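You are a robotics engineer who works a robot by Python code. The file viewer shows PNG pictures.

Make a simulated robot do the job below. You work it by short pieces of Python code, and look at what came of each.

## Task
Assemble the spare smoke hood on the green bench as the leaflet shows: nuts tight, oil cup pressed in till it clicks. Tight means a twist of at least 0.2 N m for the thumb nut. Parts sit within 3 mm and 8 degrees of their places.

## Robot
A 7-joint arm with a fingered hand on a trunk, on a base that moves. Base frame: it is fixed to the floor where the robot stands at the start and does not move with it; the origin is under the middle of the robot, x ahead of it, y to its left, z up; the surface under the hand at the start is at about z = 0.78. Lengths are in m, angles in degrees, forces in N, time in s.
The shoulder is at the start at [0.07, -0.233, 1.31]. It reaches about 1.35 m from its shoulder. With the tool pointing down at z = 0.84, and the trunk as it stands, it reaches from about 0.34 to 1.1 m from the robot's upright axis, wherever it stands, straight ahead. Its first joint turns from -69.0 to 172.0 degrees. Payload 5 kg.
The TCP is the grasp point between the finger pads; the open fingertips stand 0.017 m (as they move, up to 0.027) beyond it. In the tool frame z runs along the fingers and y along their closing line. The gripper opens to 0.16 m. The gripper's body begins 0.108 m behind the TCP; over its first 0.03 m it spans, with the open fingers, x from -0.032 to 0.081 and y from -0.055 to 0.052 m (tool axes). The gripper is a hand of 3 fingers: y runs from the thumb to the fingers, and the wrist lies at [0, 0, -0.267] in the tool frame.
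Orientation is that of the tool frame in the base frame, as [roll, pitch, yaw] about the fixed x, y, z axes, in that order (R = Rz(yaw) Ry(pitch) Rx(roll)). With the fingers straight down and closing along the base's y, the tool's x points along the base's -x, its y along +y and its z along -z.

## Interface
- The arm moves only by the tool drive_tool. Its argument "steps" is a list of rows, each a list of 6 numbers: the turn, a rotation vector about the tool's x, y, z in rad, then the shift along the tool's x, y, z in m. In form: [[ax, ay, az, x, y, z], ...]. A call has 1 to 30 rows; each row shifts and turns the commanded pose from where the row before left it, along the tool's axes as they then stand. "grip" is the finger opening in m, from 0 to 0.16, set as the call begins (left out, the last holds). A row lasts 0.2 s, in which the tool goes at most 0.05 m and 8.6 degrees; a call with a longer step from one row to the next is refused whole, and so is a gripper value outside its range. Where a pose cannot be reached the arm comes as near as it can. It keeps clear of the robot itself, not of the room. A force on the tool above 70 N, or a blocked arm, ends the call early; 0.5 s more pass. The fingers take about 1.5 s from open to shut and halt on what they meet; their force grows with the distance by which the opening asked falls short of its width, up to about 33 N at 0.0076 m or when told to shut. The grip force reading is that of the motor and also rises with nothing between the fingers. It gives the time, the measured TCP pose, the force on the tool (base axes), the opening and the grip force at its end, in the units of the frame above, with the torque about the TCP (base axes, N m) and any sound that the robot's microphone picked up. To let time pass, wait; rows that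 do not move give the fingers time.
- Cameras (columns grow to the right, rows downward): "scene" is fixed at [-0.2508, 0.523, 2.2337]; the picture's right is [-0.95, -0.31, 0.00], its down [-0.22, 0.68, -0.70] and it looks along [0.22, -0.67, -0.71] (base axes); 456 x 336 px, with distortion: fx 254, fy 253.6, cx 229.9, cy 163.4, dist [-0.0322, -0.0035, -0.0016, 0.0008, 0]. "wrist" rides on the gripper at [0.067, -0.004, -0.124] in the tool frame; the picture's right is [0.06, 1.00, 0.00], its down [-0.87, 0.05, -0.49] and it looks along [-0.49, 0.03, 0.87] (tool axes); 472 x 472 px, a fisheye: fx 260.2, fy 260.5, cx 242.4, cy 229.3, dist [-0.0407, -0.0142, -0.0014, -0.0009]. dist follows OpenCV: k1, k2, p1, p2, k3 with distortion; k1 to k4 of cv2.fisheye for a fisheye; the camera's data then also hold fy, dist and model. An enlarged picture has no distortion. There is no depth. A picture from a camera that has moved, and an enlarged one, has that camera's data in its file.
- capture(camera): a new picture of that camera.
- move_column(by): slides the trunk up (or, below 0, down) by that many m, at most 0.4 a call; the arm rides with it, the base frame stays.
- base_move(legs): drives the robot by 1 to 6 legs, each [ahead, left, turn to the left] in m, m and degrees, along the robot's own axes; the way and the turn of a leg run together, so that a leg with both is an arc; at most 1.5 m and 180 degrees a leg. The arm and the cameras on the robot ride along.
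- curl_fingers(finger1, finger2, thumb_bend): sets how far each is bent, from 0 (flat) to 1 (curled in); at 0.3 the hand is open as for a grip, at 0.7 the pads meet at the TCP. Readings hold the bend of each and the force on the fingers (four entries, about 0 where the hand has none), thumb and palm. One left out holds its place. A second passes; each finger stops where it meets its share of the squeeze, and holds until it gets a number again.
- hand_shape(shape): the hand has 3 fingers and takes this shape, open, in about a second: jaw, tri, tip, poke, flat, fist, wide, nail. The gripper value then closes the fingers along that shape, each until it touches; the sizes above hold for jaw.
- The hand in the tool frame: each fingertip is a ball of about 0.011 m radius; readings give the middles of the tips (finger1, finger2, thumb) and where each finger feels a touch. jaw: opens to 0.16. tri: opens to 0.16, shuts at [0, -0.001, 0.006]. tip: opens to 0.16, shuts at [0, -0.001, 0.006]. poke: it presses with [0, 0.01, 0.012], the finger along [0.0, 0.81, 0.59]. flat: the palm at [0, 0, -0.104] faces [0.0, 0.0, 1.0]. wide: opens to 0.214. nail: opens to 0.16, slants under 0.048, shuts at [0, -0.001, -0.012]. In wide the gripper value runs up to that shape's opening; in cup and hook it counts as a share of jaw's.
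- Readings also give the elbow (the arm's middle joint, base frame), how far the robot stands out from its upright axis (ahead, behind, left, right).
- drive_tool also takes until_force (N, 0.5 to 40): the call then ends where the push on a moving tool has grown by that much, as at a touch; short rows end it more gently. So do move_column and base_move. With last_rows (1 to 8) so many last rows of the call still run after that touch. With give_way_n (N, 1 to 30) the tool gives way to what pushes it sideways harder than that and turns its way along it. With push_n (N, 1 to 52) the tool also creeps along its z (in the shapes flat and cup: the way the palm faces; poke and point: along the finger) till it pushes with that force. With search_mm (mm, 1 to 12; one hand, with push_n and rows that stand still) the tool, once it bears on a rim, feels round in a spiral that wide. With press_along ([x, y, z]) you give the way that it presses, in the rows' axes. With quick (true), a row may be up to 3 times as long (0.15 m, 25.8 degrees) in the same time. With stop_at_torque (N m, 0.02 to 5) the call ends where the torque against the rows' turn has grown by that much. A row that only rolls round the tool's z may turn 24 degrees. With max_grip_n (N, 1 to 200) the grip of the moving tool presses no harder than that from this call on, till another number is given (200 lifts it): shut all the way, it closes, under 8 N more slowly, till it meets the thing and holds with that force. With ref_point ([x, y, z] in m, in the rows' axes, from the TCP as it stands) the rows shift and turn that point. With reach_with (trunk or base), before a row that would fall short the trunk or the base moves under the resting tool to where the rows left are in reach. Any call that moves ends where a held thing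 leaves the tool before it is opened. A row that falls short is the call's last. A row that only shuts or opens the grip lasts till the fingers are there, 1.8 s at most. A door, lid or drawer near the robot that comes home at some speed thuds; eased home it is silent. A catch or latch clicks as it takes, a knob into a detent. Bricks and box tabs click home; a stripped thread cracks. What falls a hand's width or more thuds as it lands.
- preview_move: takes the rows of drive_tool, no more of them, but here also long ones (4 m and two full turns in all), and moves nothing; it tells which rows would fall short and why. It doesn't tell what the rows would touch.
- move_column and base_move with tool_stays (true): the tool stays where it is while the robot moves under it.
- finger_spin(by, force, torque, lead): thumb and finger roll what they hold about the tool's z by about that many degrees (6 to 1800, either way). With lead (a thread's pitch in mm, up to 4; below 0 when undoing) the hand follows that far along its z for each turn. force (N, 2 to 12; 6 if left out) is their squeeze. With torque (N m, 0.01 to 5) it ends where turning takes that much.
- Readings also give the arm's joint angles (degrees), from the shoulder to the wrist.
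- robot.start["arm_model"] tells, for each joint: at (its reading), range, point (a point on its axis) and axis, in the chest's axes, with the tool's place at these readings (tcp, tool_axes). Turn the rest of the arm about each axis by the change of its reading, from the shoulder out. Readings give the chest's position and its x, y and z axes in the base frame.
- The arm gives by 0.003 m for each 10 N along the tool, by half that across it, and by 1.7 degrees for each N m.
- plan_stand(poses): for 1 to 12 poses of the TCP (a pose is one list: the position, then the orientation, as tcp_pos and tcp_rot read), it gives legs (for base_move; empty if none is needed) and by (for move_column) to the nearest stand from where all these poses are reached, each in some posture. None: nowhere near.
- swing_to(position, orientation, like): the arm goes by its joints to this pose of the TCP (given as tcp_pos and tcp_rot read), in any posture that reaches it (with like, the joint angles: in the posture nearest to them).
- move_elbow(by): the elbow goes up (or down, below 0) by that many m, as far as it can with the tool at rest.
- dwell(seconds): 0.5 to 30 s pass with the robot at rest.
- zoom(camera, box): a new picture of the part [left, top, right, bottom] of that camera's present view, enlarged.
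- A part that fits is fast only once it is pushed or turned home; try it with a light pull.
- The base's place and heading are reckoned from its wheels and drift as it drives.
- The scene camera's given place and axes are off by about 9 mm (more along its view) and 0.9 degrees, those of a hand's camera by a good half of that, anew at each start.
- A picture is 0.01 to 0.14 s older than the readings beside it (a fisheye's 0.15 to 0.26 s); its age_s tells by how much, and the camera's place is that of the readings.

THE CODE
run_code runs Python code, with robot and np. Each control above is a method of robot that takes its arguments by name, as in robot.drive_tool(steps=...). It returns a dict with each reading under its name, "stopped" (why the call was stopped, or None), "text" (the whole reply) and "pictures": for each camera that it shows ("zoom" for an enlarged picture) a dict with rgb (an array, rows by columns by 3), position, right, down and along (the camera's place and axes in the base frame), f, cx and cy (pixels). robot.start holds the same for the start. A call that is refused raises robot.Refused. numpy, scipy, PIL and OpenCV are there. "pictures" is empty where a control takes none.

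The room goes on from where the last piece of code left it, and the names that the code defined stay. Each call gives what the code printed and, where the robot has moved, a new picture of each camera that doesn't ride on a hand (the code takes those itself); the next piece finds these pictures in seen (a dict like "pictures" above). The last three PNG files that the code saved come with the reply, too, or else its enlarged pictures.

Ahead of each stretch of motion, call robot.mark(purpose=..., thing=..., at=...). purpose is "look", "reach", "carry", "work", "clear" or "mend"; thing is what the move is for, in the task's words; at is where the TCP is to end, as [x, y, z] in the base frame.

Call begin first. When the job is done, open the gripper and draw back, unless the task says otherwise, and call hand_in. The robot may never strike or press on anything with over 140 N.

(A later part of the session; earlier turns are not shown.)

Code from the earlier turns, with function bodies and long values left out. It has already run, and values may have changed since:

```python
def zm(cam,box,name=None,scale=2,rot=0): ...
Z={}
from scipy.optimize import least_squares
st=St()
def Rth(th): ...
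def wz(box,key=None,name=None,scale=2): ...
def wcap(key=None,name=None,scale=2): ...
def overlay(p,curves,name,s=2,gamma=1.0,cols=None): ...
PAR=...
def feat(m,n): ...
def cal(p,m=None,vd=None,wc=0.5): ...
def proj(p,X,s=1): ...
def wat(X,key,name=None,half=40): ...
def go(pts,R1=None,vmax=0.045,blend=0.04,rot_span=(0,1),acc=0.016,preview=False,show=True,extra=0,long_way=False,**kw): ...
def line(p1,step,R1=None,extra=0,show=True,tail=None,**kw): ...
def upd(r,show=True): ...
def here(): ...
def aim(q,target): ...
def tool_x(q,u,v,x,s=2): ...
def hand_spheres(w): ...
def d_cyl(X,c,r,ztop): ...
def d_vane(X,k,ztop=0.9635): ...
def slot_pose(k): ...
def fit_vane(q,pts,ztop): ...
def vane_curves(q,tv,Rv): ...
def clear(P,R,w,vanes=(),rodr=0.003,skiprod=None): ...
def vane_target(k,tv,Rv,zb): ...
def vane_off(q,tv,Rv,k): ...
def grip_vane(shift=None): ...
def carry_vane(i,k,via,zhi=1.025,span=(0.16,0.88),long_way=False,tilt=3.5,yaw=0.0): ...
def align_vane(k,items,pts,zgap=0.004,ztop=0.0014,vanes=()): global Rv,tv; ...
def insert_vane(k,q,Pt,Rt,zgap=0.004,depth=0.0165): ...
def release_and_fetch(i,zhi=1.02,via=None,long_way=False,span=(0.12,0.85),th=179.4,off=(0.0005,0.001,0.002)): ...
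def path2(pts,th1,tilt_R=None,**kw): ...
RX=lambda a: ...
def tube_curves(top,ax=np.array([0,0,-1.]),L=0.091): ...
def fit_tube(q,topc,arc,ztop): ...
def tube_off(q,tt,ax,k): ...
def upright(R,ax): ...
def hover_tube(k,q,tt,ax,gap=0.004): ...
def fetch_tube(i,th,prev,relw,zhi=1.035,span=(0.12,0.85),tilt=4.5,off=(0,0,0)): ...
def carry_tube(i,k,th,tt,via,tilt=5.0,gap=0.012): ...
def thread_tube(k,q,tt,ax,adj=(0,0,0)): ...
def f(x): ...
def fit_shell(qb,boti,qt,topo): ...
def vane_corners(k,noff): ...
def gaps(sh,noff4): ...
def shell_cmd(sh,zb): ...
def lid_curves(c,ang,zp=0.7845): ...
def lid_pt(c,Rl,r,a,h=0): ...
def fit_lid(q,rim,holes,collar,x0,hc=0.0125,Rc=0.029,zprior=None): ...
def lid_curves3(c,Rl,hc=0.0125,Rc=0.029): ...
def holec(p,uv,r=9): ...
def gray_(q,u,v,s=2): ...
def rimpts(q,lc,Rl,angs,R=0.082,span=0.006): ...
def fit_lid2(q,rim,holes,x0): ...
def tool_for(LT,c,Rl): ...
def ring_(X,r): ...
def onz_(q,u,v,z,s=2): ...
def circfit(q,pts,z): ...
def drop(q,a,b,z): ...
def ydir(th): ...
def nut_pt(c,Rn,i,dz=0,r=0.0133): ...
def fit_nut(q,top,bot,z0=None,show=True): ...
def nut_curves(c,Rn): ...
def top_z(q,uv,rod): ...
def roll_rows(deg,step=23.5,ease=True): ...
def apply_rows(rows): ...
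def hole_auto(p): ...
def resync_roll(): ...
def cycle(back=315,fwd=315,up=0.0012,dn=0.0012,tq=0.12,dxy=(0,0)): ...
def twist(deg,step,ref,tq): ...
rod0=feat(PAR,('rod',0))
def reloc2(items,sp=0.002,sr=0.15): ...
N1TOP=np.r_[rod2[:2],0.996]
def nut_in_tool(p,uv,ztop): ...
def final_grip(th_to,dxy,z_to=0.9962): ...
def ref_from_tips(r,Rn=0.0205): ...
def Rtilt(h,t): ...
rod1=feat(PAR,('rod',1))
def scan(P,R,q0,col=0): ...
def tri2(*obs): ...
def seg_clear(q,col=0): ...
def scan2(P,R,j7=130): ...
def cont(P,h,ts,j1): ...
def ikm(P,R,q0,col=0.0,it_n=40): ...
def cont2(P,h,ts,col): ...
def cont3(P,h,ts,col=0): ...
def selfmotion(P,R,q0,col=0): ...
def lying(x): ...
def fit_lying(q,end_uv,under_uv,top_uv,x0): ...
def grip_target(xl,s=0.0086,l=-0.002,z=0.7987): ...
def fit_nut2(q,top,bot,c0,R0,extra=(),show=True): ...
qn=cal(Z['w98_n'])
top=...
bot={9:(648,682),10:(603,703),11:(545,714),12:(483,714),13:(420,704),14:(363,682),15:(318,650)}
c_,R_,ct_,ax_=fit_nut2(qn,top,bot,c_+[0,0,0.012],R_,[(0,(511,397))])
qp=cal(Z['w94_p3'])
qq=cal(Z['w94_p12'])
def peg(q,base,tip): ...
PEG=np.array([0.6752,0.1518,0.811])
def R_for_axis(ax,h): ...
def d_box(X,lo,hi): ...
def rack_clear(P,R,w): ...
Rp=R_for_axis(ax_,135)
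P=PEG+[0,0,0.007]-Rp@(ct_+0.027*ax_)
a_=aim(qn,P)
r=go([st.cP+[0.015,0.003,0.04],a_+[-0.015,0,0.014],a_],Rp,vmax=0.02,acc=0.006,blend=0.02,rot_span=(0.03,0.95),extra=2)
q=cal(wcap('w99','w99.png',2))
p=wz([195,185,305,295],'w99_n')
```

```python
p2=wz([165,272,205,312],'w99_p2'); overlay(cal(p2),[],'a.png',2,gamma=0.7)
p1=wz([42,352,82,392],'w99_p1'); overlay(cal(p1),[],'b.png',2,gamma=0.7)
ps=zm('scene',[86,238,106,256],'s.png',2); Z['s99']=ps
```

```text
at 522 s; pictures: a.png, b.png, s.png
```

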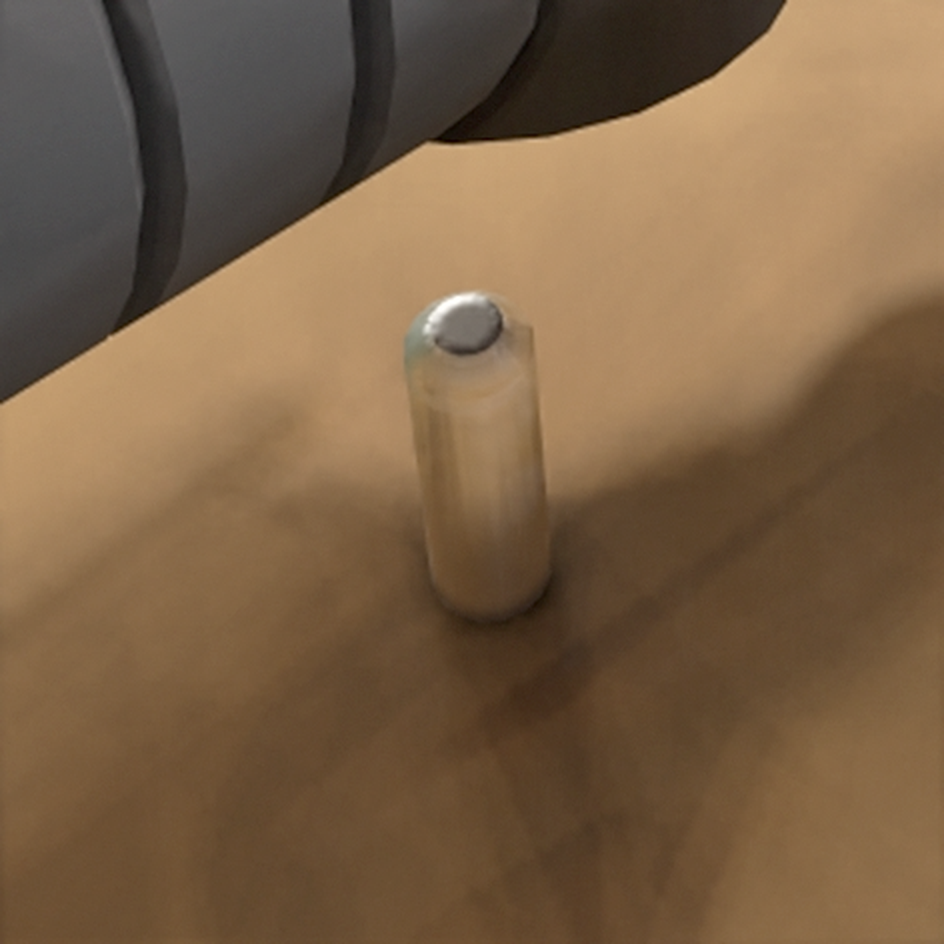

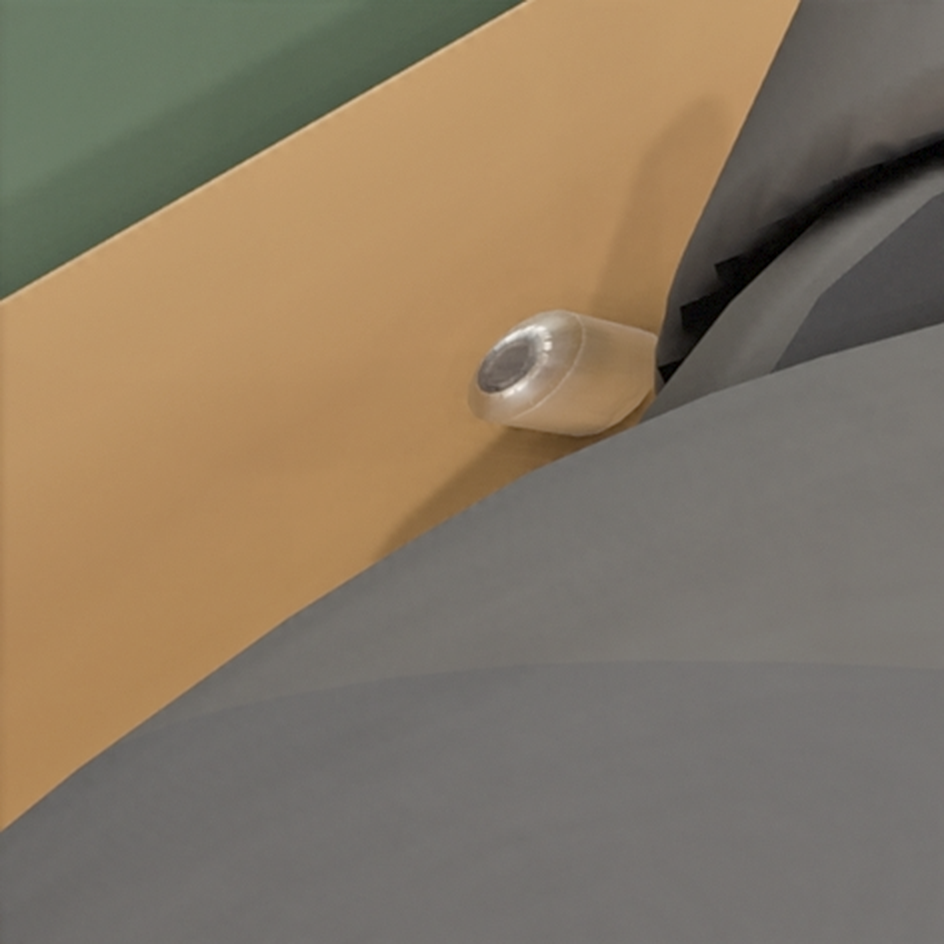

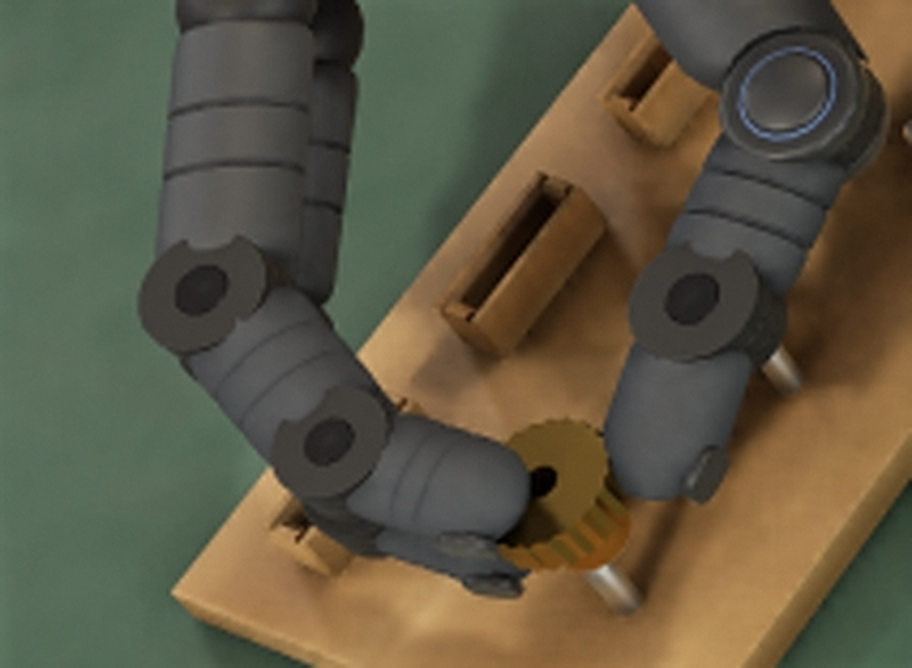

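```python
qn,q2_,q1_=cal(Z['w99_n']),cal(Z['w99_p2']),cal(Z['w99_p1'])
def f(x):
    B=x[:3]; e=-np.array([np.cos(x[3]),np.sin(x[3]),0])*0.05; H_=np.array([0,0,0.0198])
    return np.r_[(proj(qn,B,2)[0]-(401,648))/2,(proj(q2_,B+e+H_,2)[0]-(466,324))/2,(proj(q2_,B+e,2)[0]-(490,572))/5,(proj(q1_,B+2*e+H_,2)[0]-(508,366))/3]
s=least_squares(f,[0.675,0.152,0.7912,1.55],x_scale=[1e-3]*3+[0.01]); print(s.x[:3],np.degrees(s.x[3]),np.round(s.fun,1))
PEGv=s.x[:3]+[0,0,0.0198]
top={8:(622,306),9:(594,329),10:(558,346),11:(512,352),12:(461,351),13:(407,342),14:(358,322),15:(316,299),16:(287,268),17:(274,234),18:(272,202),19:(279,177),20:(298,151),21:(331,132),22:(372,120),23:(418,114)}
bot={9:(568,455),10:(529,473),11:(484,480),12:(436,478),13:(385,467),14:(339,450),15:(300,422)}
c_,R_,ct2,ax2=fit_nut2(qn,top,bot,qn['tP']+qn['tR']@ct_,np.eye(3),[(0,(461,226))])
end=c_-R_[:,2]*0.027; print('end-tip',np.round((end-PEGv)*1000,1))
overlay(qn,nut_curves(c_,R_)+[ring_(PEGv-[0,0,0.0198],0.0027),ring_(PEGv-[0,0,0.0025],0.0027)],'a.png',2,gamma=0.7)
# scene check: nut hole and peg base
for uv,z in(((541,481),c_[2]),((626,603),s.x[2])): print(np.round(onz_(Z['s99'],*uv,z),4))
print(c_[:2]-s.x[:2])
```

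```text
[0.6994 0.1339 0.8491] 96.03593383927797 [ 71.5 -71.3 -44.4  16.2 -11.9  36.   41.5  -0.3]
top [0.6752 0.152  0.8443] up [-0.0224  0.0425  0.9988] rms 1.82 | in tool top [0.0067 0.0041 0.0065] axis [-0.9729 -0.0654  0.222 ] stem end [-0.0196  0.0023  0.0125]
end-tip [-23.6  17.  -51.5]
[0.6666 0.1433 0.8443]
[0.6314 0.1603 0.8491]
[-0.0242  0.0181]
at 522 s; pictures: a.png
```

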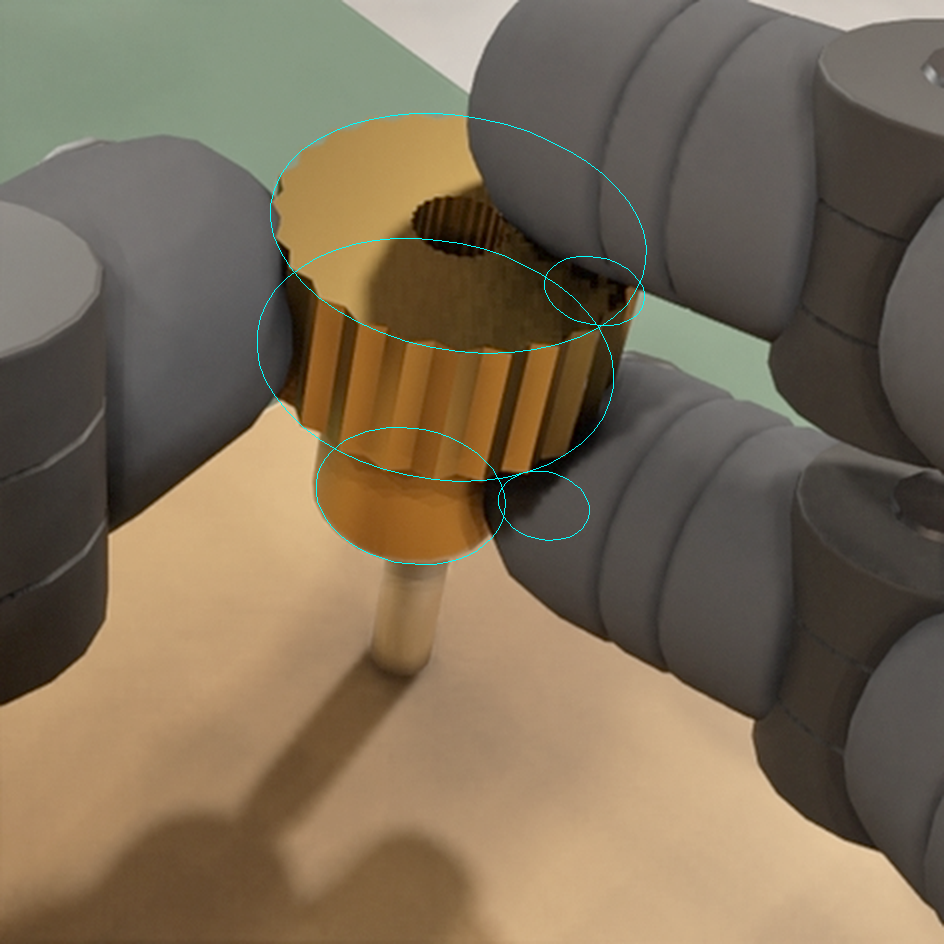

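```python
def f(x):
    B=x[:3]; e=-np.array([np.cos(x[3]),np.sin(x[3]),0])*0.05; H_=np.array([0,0,0.0198])
    return np.r_[(proj(qn,B,2)[0]-(401,648))/2,(proj(q2_,B+e+H_,2)[0]-(466,324))/2,(proj(q2_,B+e,2)[0]-(490,572))/5,(proj(q1_,B+3*e+[0,0,0.0102],2)[0]-(508,366))/4]
s=least_squares(f,[0.675,0.152,0.7912,1.55],x_scale=[1e-3]*3+[0.01]); print(s.x[:3],np.degrees(s.x[3]),np.round(s.fun,1))
PEGv=s.x[:3]+[0,0,0.0198]
print('end-tip',np.round((end-PEGv)*1000,1),'top-tip',np.round((c_-PEGv)*1000,1))
overlay(qn,nut_curves(c_,R_)+[ring_(PEGv-[0,0,0.0198],0.0027),ring_(PEGv-[0,0,0.0025],0.0027)],'a.png',2,gamma=0.7)
a1=onz_(Z['s99'],541,481,c_[2]); a2=onz_(Z['s99'],626,603,s.x[2]); print('scene: top - peg',np.round((a1-a2)*1000,1))
```

```text
[0.6746 0.1544 0.7935] 89.13641100412003 [-0.7  0.1  0.4  0.5  0.2 -1.3 -0.5 -0.2]
end-tip [ 1.2 -3.5  4.1] top-tip [ 0.6 -2.4 31. ]
scene: top - peg [-0.3 -2.4 50.8]
at 522 s; pictures: a.png
```

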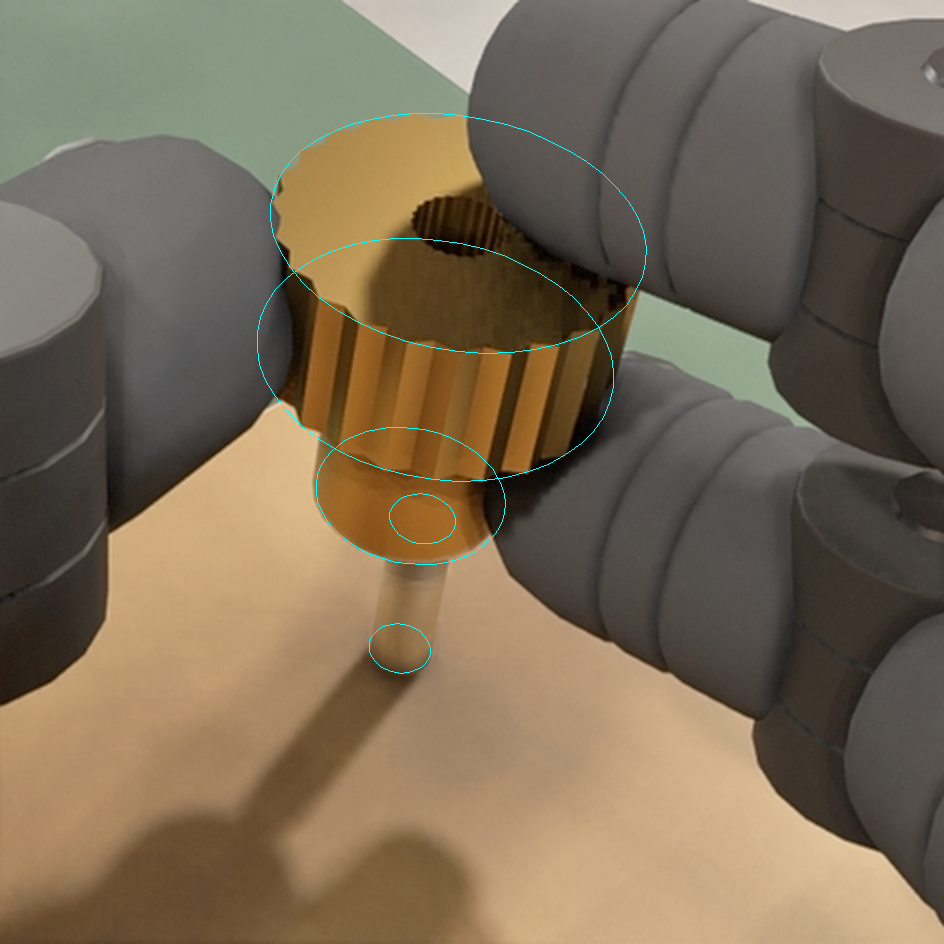

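```python
P0=st.P.copy(); d=np.array([-0.0008,0.003,0])
r=line([st.cP+d+[0,0,-0.001],st.cP+d+[0,0,-0.0105]],[0.002,0.002],until_force=2.5,extra=1)
print(r['finger forces'],'end-tip now',np.round((end+st.P-P0-PEGv)*1000,1))
q=cal(wcap('w100')); p=wz([195,185,305,295],'w100_n'); overlay(cal(p),[],'a.png',2,gamma=0.7)
ps=zm('scene',[86,238,106,256],'s.png',2)
```

```text
t=523.5 p=[0.6782, 0.1454, 0.8281] rot=[169.2, -74.2] th=45.1 F=[-0.7, 0.1, -1.1] T=[0.01, -0.02, -0.01] w=0.0136 gf=6.5 j=[66, 7, -111, 47, -58, 72, 86]
   > touch: [[0.0063, 0.0136, 0.0078], [-0.0103, 0.0136, 0.0072], [0.0004, -0.0079, 0.0053]]
   err mm [ 4.97 -1.32 -0.08] deg [-0.14 -0.01 -0.74]
[1.2, 7.2, 0.0, 0.0, 4.8, 0.0] end-tip now [ 0.7 -0.7 -8.2]
at 524 s; pictures: scene, a.png, s.png
```

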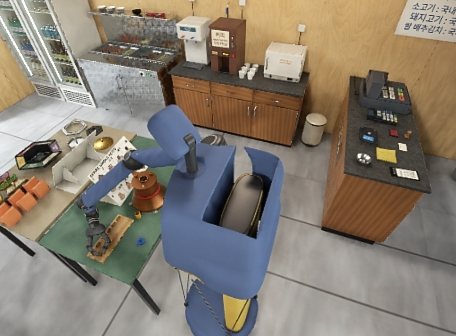

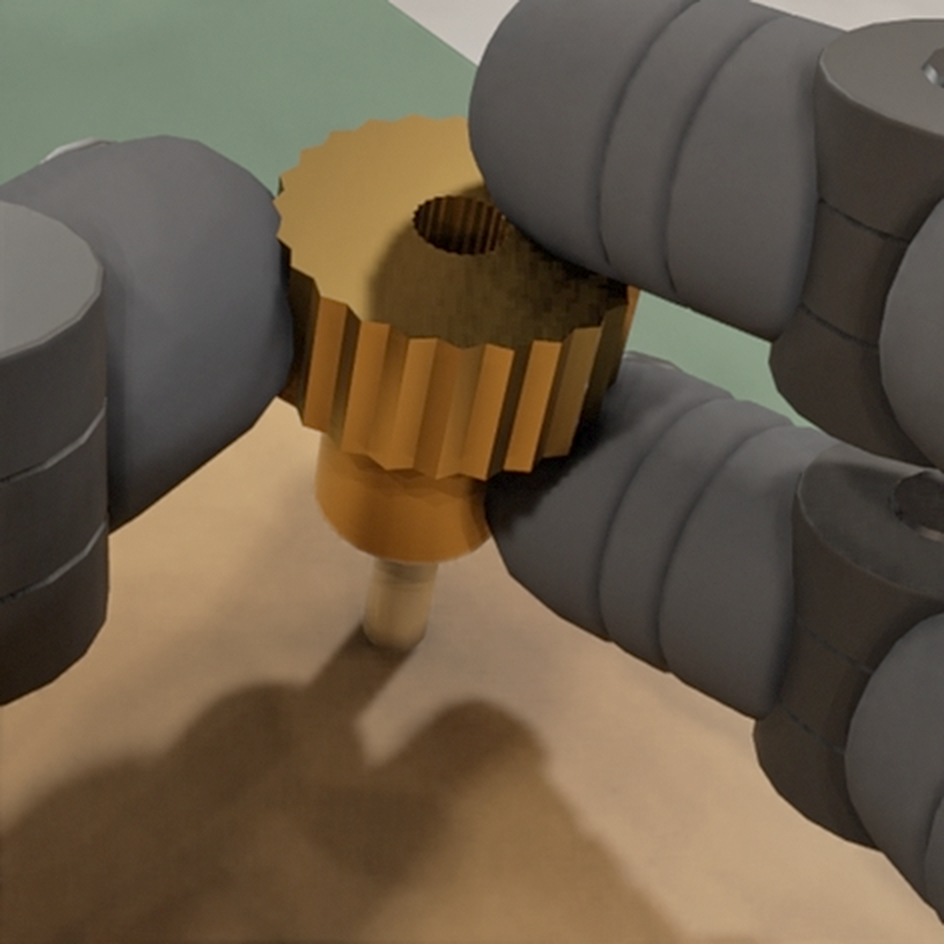

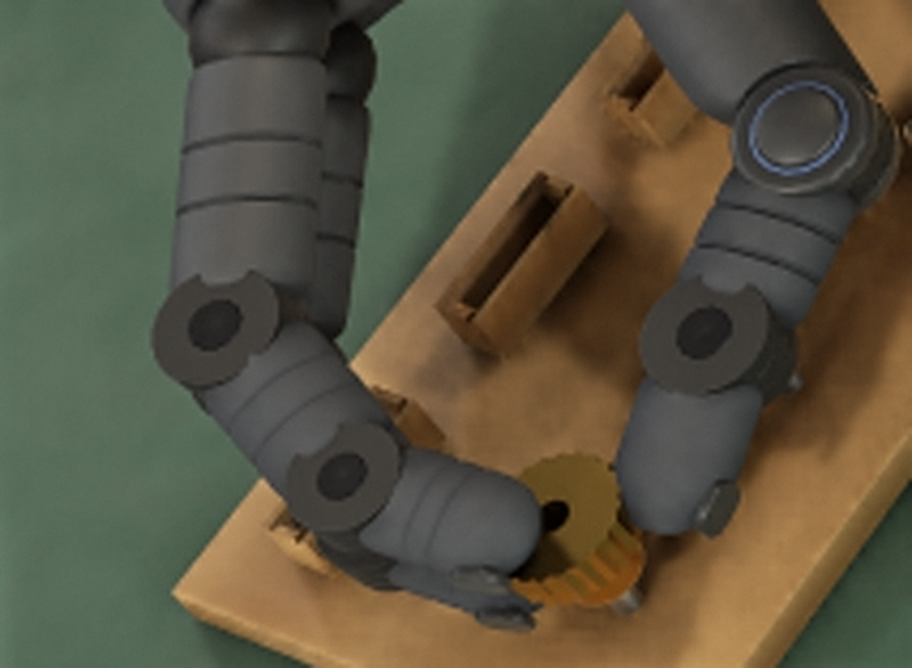

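```python
r=line([st.cP+[0,0,0.0003]],0.003,grip=0.044,extra=3); print(r['finger forces'])
p=wz([195,185,305,295],'w101_n'); overlay(cal(p),[],'b.png',2,gamma=0.7)
tg=np.array([0.6752,0.152,0.8205])-0.0028*ydir(55)
robot.mark(purpose='reach',thing='thumb nut',at=tg.tolist())
a_=tg+[-0.0042,0.0003,0.001]
r=go([(st.cP+a_)/2+[0,0,0.022],a_],55,vmax=0.02,acc=0.008,blend=0.012,rot_span=(0.08,0.95),extra=2)
q=cal(wcap('w102','w102.png',2)); p=wz([205,180,285,260],'w102_n'); overlay(cal(p),[],'a.png',2,gamma=0.7); print(q['tP'],tg)
```

```text
t=525.3 p=[0.6777, 0.1459, 0.8297] rot=[169.2, -74.2] th=45.1 F=[-0.2, 0.2, 0.0] T=[0.03, 0.03, 0.01] w=0.0443 gf=0.0 j=[66, 7, -111, 47, -57, 72, 86]
   > mean force: [-0.35, 0.14, 0.06]
   err mm [ 4.47 -0.82  1.22] deg [-0.14 -0.01 -0.74]
[0.0, 0.0, 0.1, 0.0, 0.0, 0.1]
t=529.2 p=[0.6761, 0.1494, 0.8234] rot=[-179.9, -0.1] th=54.4 F=[-0.1, 0.4, -0.8] T=[0.03, -0.01, 0.0] w=0.0443 gf=0.1 j=[82, 3, -114, 87, -65, -7, 119]
   > mean force: [0.2, -0.03, -0.19]
   err mm [ 6.71 -0.61  1.9 ] deg [-0.02  0.14 -0.6 ]
[0.6757 0.1498 0.8237] [0.6736 0.1497 0.8205]
at 529 s; pictures: scene, b.png, w102.png, a.png
```

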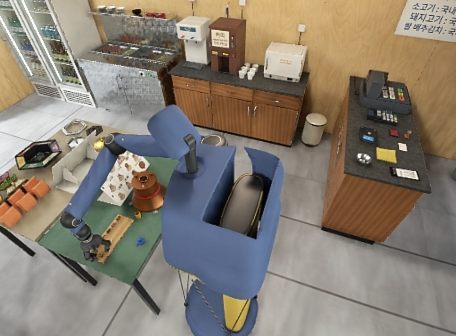

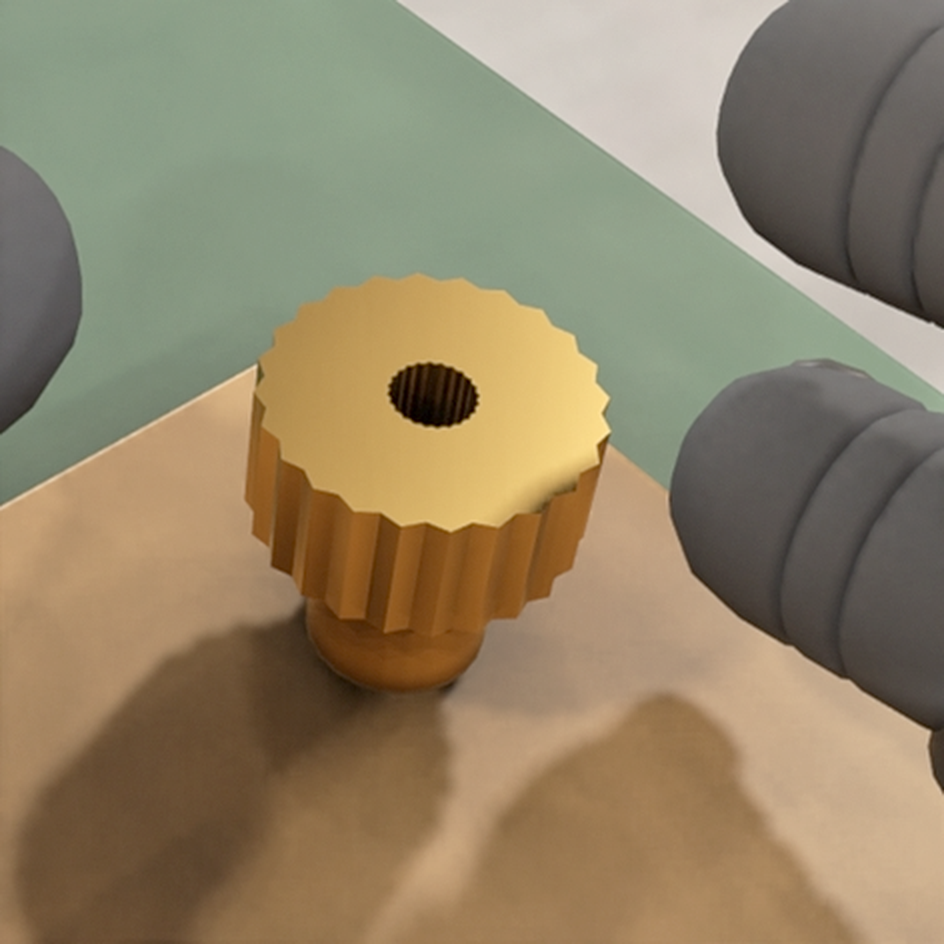

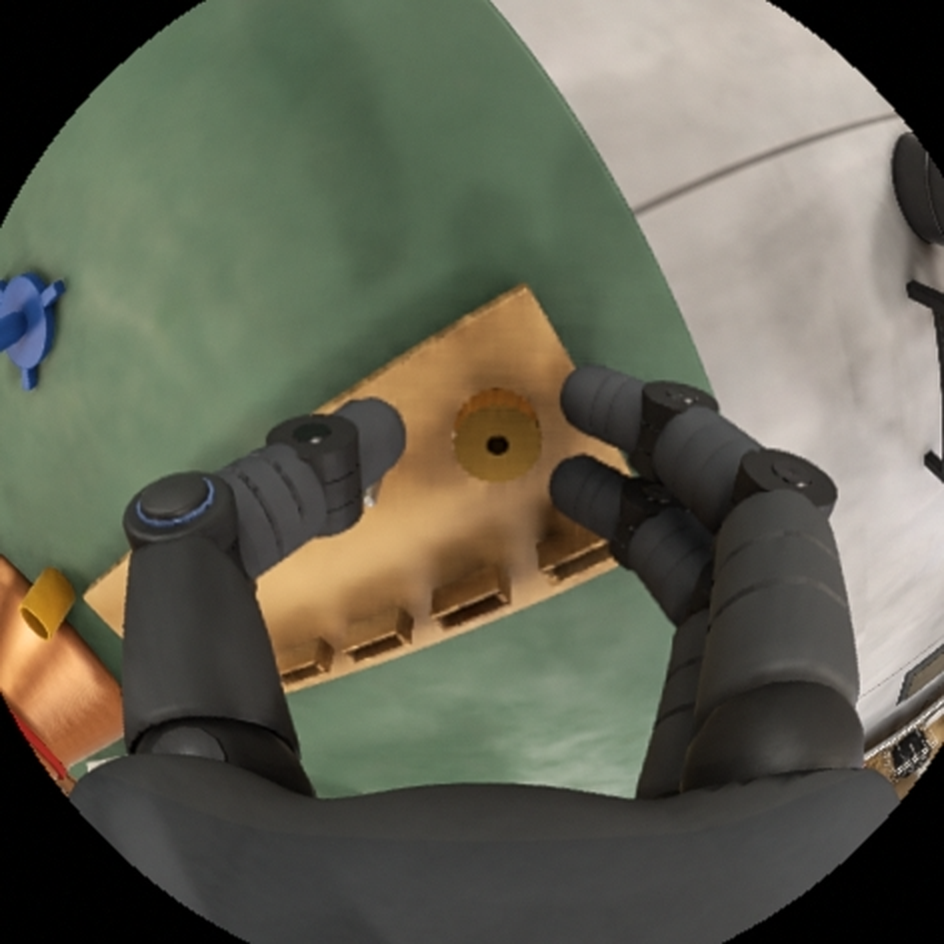

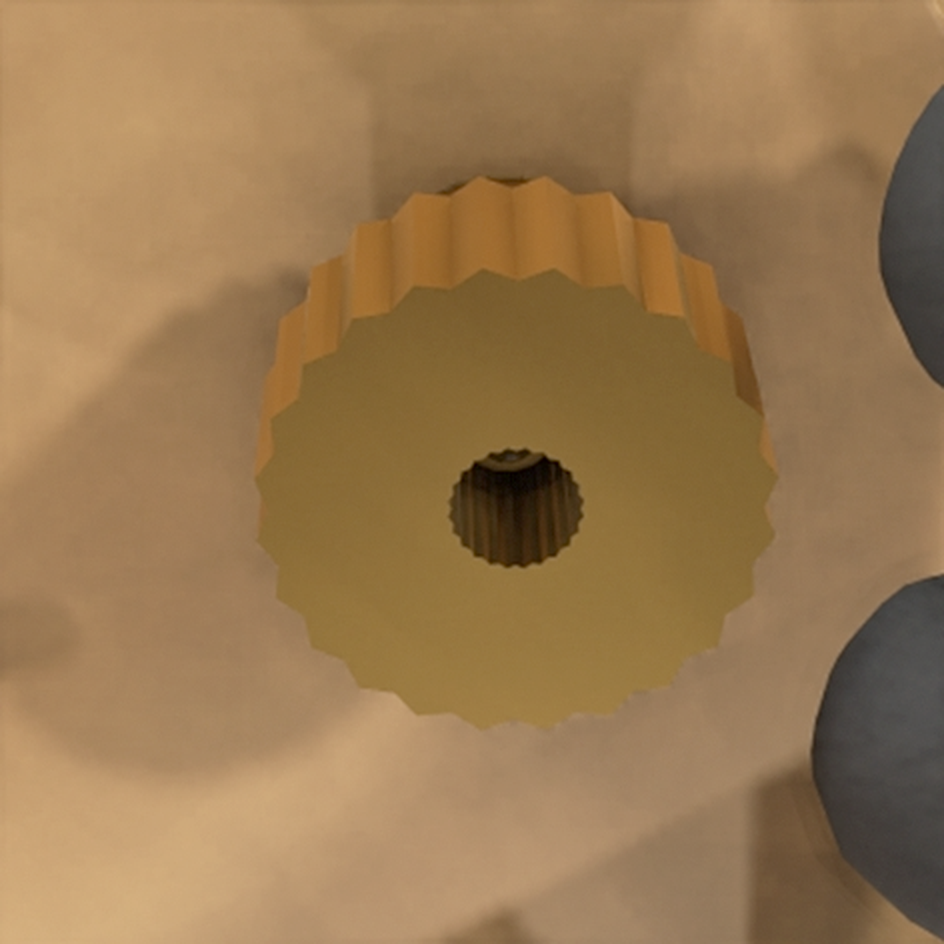

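```python
top={0:(484,268),1:(554,268),2:(622,285),3:(683,316),23:(414,286),22:(351,319),21:(302,365),20:(269,419),19:(254,479),18:(258,539),17:(277,597),16:(312,648),14:(419,715),13:(482,730),12:(548,730),10:(670,686),8:(753,595),7:(775,536),6:(778,474)}
bot={0:(482,176),1:(548,176),2:(610,192),3:(667,222),23:(417,192),22:(358,223),21:(312,266)}
qn=cal(p); c_,R_,ct_,ax_=fit_nut(qn,top,bot)
d=st.cR@np.array([ct_[0],ct_[1]-0.003,ct_[2]-0.001])
r=line([st.cP+d],0.002)
r=upd(robot.drive_tool(steps=[[0]*6]*2,grip=0.0,max_grip_n=8)); print(r['fingertips'],r['finger forces'])
if r['finger_force']<5: r=upd(robot.drive_tool(steps=[[0]*6]*2))
Rg=Rth(185); tg=rod1+[0,0,0.007]-Rg@np.array([0,0.0028,0.028]); print(tg)
a_=tg+np.array([-0.003,0.0005,0.001])
robot.mark(purpose='carry',thing='thumb nut',at=(tg-[0,0,0.017]).tolist())
r=go([st.cP+[0,0,0.07],[0.655,0.02,1.0],[0.63,-0.14,1.04],[a_[0]+0.002,a_[1]+0.02,1.04],a_],Rg,blend=0.04,rot_span=(0.08,0.95),acc=0.010,extra=2)
print(r['fingertips'],r['finger forces'])
q=cal(wcap('w103','w103.png',2)); p=wz([205,180,285,260],'w103_n'); overlay(cal(p),[ring_(rod1-[0,0,0.0145],0.0029)],'a.png',2,gamma=0.6)
print(q['tP'])
```

```text
top [0.6785 0.1533 0.8189] up [-0.0033 -0.0041  1.    ] rms 0.9 | in tool top [-0.0002  0.0045  0.0048] axis [-0.0015  0.0064  1.    ] stem end [-0.0002  0.0046  0.0318]
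t=530.3 p=[0.6749, 0.1493, 0.8186] rot=[-180.0, -0.1] th=54.5 F=[0.6, 0.4, 0.0] T=[0.01, 0.01, -0.01] w=0.0443 gf=0.0 j=[81, 3, -114, 86, -65, -8, 119]
   err mm [ 4.5  -1.78  0.89] deg [ 0.06  0.08 -0.5 ]
t=532.2 p=[0.6754, 0.1494, 0.8182] rot=[180.0, -0.1] th=54.5 F=[0.7, -0.1, -0.4] T=[-0.01, 0.0, 0.0] w=0.0165 gf=5.6 j=[81, 3, -114, 86, -65, -8, 119]
   > mean force: [0.12, 0.09, 0.07]
   > touch: [[0.0095, 0.0129, 0.0063], [-0.0083, 0.0107, 0.0063], [-0.0016, -0.0088, 0.0041]]
[[0.015, 0.0194, 0.0051], [-0.0158, 0.016, 0.0055], [0.0004, -0.0188, 0.0042]] [3.3, 2.8, 0.1, 0.1, 5.3, 0.0]
[ 0.6125 -0.2799  1.0184]
t=537.5 p=[0.6105, -0.2796, 1.0223] rot=[180.0, -0.2] th=184.3 F=[-0.3, -1.1, -1.4] T=[0.0, 0.0, -0.02] w=0.0162 gf=8.3 j=[108, 48, -125, 124, -66, -2, -22]
   > mean force: [0.0, 0.17, -0.59]
   > touch: [[0.0102, 0.0117, 0.0064], [-0.0084, 0.0107, 0.0059], [-0.0008, -0.0089, 0.0044]]
   err mm [ 0.97 -0.24  2.85] deg [-0.2  -0.02 -0.7 ]
[[0.015, 0.0194, 0.0051], [-0.0158, 0.016, 0.0055], [0.0005, -0.0184, 0.0036]] [4.0, 3.5, 0.0, 0.1, 6.3, 0.1]
[ 0.609  -0.2795  1.0212]
at 538 s; pictures: scene, w103.png, a.png
```

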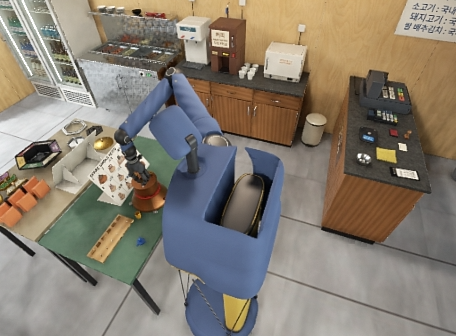

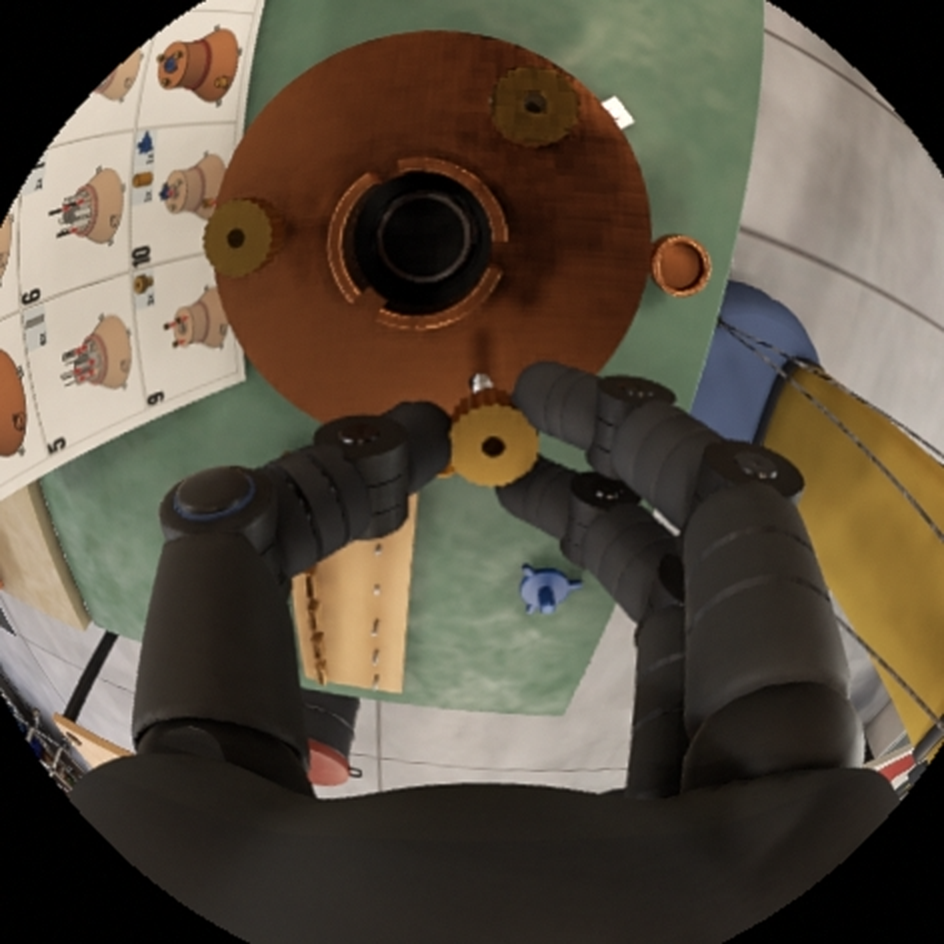

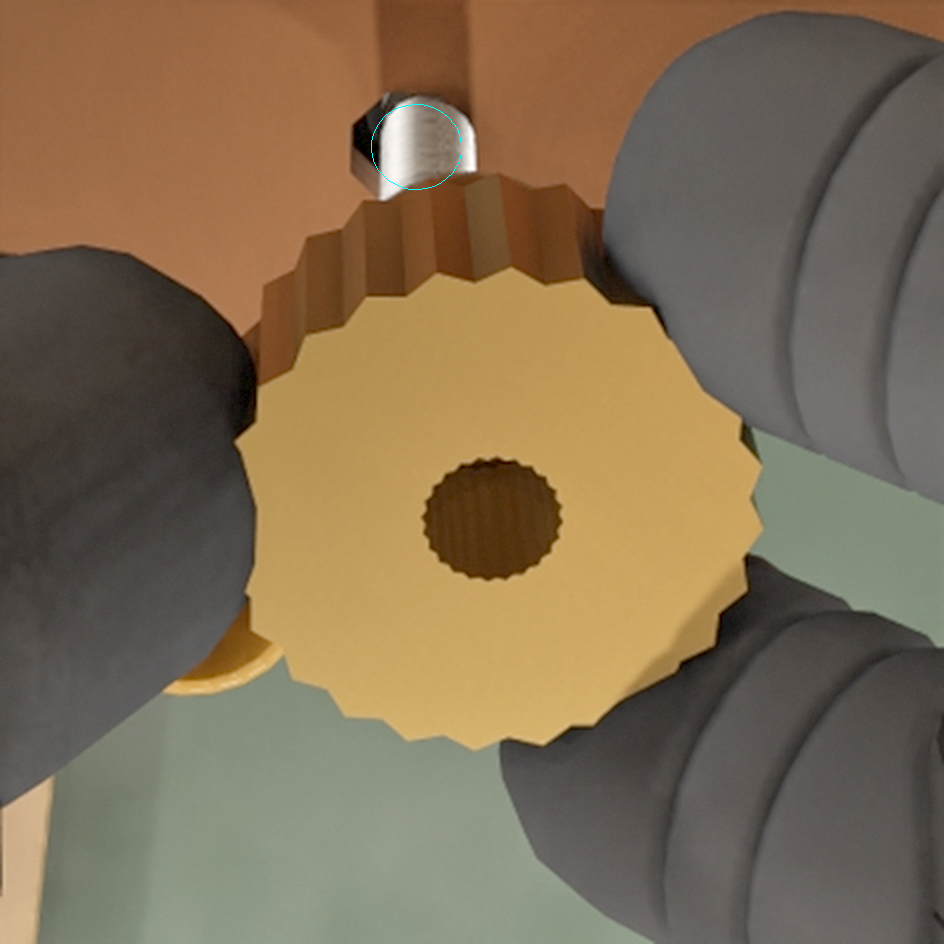

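```python
N2TOP=np.r_[rod0[:2],0.996]
for key,X in(('w103_n1',N1TOP),('w103_n2',N2TOP)):
    p_=wat(X,key,None,25); overlay(cal(p_),[X[None],ring_(X,0.0133)],key+'.png',2,gamma=0.6); print(key,proj(cal(p_),X,2))
wz([155,68,265,178],'w103_col'); p_=wat(feat(PAR,('holder',)),'w103_hold',None,22); overlay(cal(p_),[feat(PAR,('holder',))[None]],'c.png',2)
```

```text
w103_n1 [[438.4598 544.3422]]
w103_n2 [[534.0033 529.102 ]]
at 538 s; pictures: w103_n1.png, w103_n2.png, c.png
```

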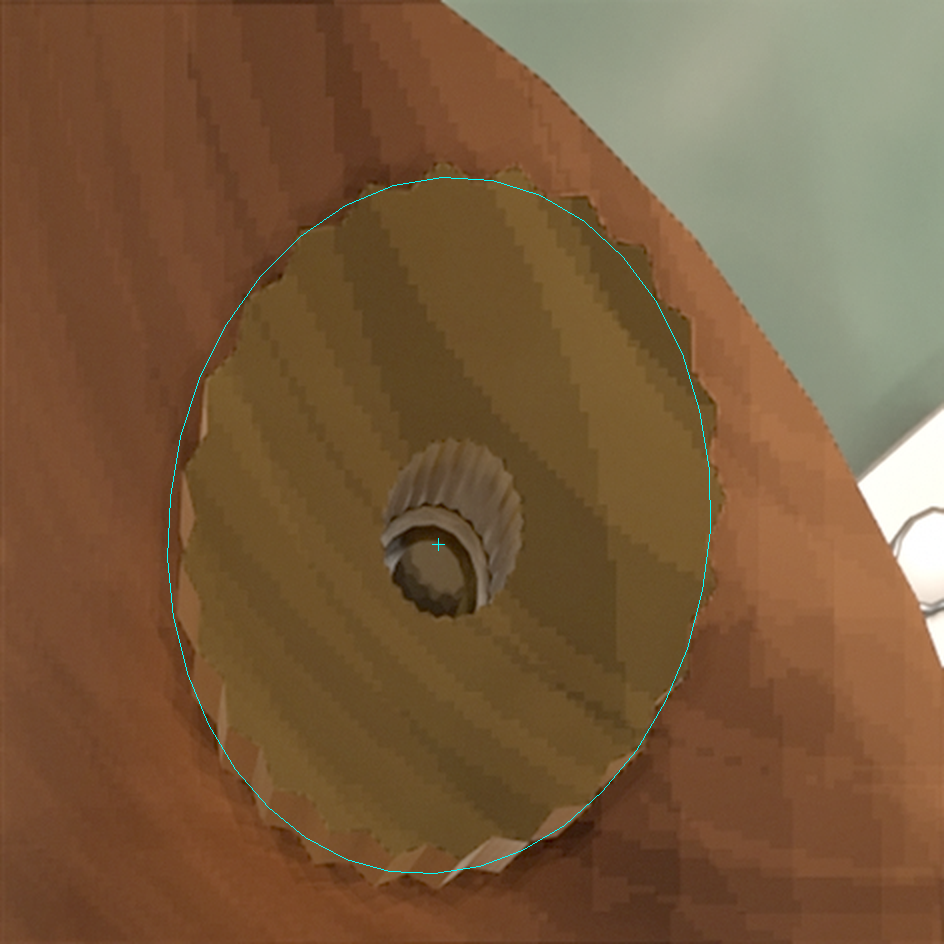

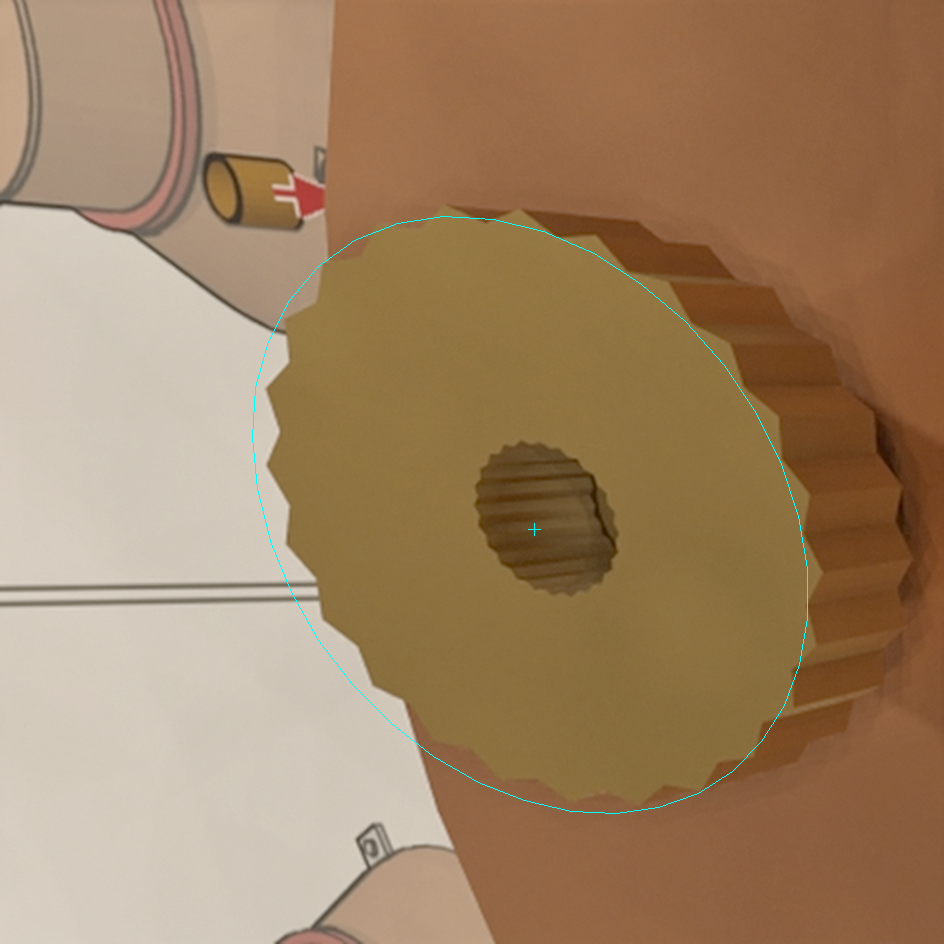

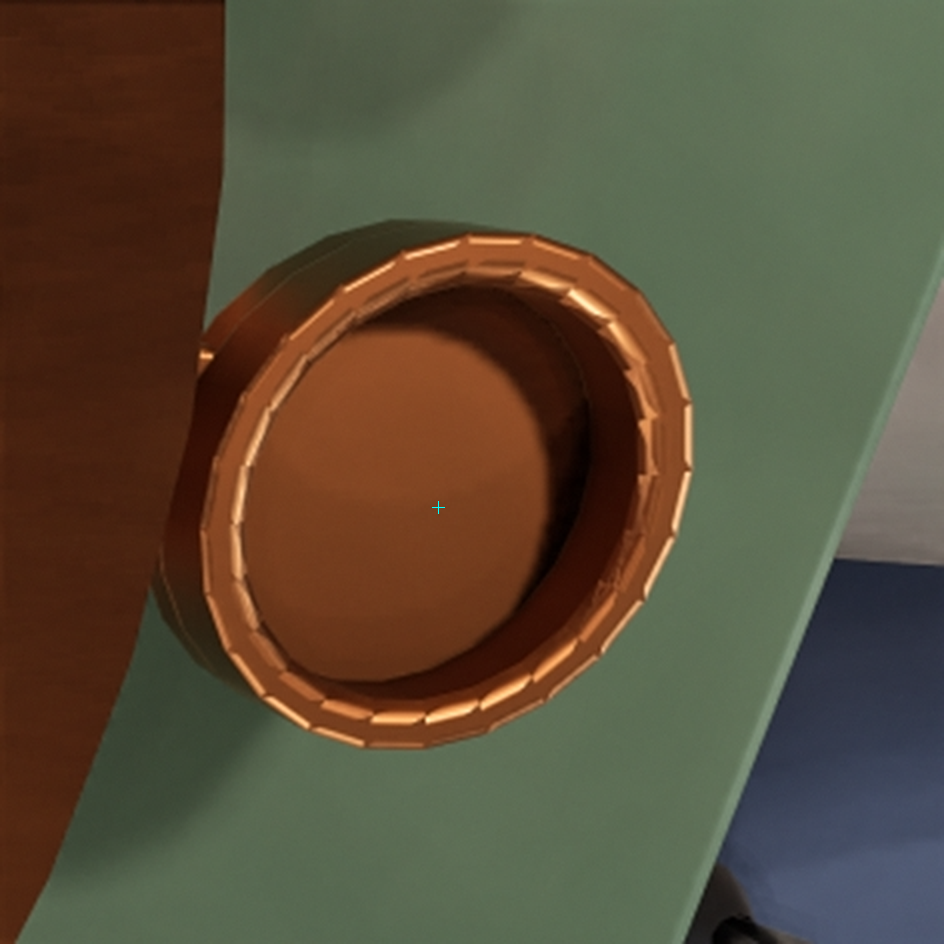

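```python
reloc2([('w103_n1',N1TOP,453,528),('w103_n2',N2TOP,546,518),('w103_hold',feat(PAR,('holder',)),446,494)])
top={0:(437,273),1:(511,266),2:(584,278),3:(650,305),5:(743,418),6:(763,465),7:(764,528),8:(747,589),9:(715,645),12:(543,746),13:(476,751),14:(408,741),15:(345,716),16:(291,680),17:(250,630),20:(235,442),21:(260,385),22:(305,334),23:(365,296)}
del top[5],top[17]
bot={0:(429,180),1:(498,173),2:(567,184),23:(363,202),22:(307,237),21:(263,285)}
qn=cal(Z['w103_n']); c_,R_,ct_,ax_=fit_nut(qn,top,bot); end=c_-R_[:,2]*0.027; print('end-tip',np.round((end-rod1)*1000,2))
overlay(qn,[ring_(rod1-[0,0,0.0145],0.0029),ring_(rod1-[0,0,0.002],0.0029)]+nut_curves(c_,R_),'b.png',2,gamma=0.6)
d=np.r_[(rod1-end)[:2],0]; h0=(end-rod1)[2]
assert np.linalg.norm(d)<0.006 and 0.004<h0<0.014
P0=st.P.copy(); d*=0.85
r=line([st.cP+d+[0,0,-h0+0.004],st.cP+d+[0,0,-h0-0.015]],[0.0025,0.003],until_force=3.5)
print(r['finger forces'],r['fingertips'],'end-tip now',np.round((end+st.P-P0-rod1)*1000,2))
q=cal(wcap('w104')); p=wz([205,180,285,260],'w104_n'); overlay(cal(p),[],'a.png',2,gamma=0.6)
```

```text
view shift mm [0.71 0.72 0.22] deg [ 0.04  0.06 -0.08] res [ 0.2  0.  -0.   0.  -0.1 -0.  -0.2  0.2  0.1]
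top [ 0.6069 -0.281   1.022 ] up [-0.0255 -0.0142  0.9996] rms 1.25 | in tool top [ 0.002   0.003  -0.0006] axis [-0.0153 -0.0295  0.9994] stem end [0.0016 0.0022 0.0263]
end-tip [-2.17 -0.54 11.61]
t=540.1 p=[0.6121, -0.2789, 1.0003] rot=[180.0, -0.2] th=184.3 F=[0.9, 2.8, -2.4] T=[0.0, -0.02, -0.01] w=0.0163 gf=7.7 j=[106, 48, -125, 122, -65, -4, -23]
   > touch: [[0.0099, 0.0105, 0.0064], [-0.0088, 0.0098, 0.0065], [-0.0018, -0.0099, 0.0037]]
   > stopped in row 10: touch
   err mm [ 0.73 -0.   -0.  ] deg [-0.2  -0.02 -0.7 ]
[3.2, 4.1, 0.0, 0.1, 6.8, 0.1] [[0.0151, 0.0182, 0.0062], [-0.0152, 0.0142, 0.0057], [-0.0005, -0.0186, 0.0033]] end-tip now [ -0.57   0.16 -10.39]
at 540 s; pictures: scene, b.png, a.png
```

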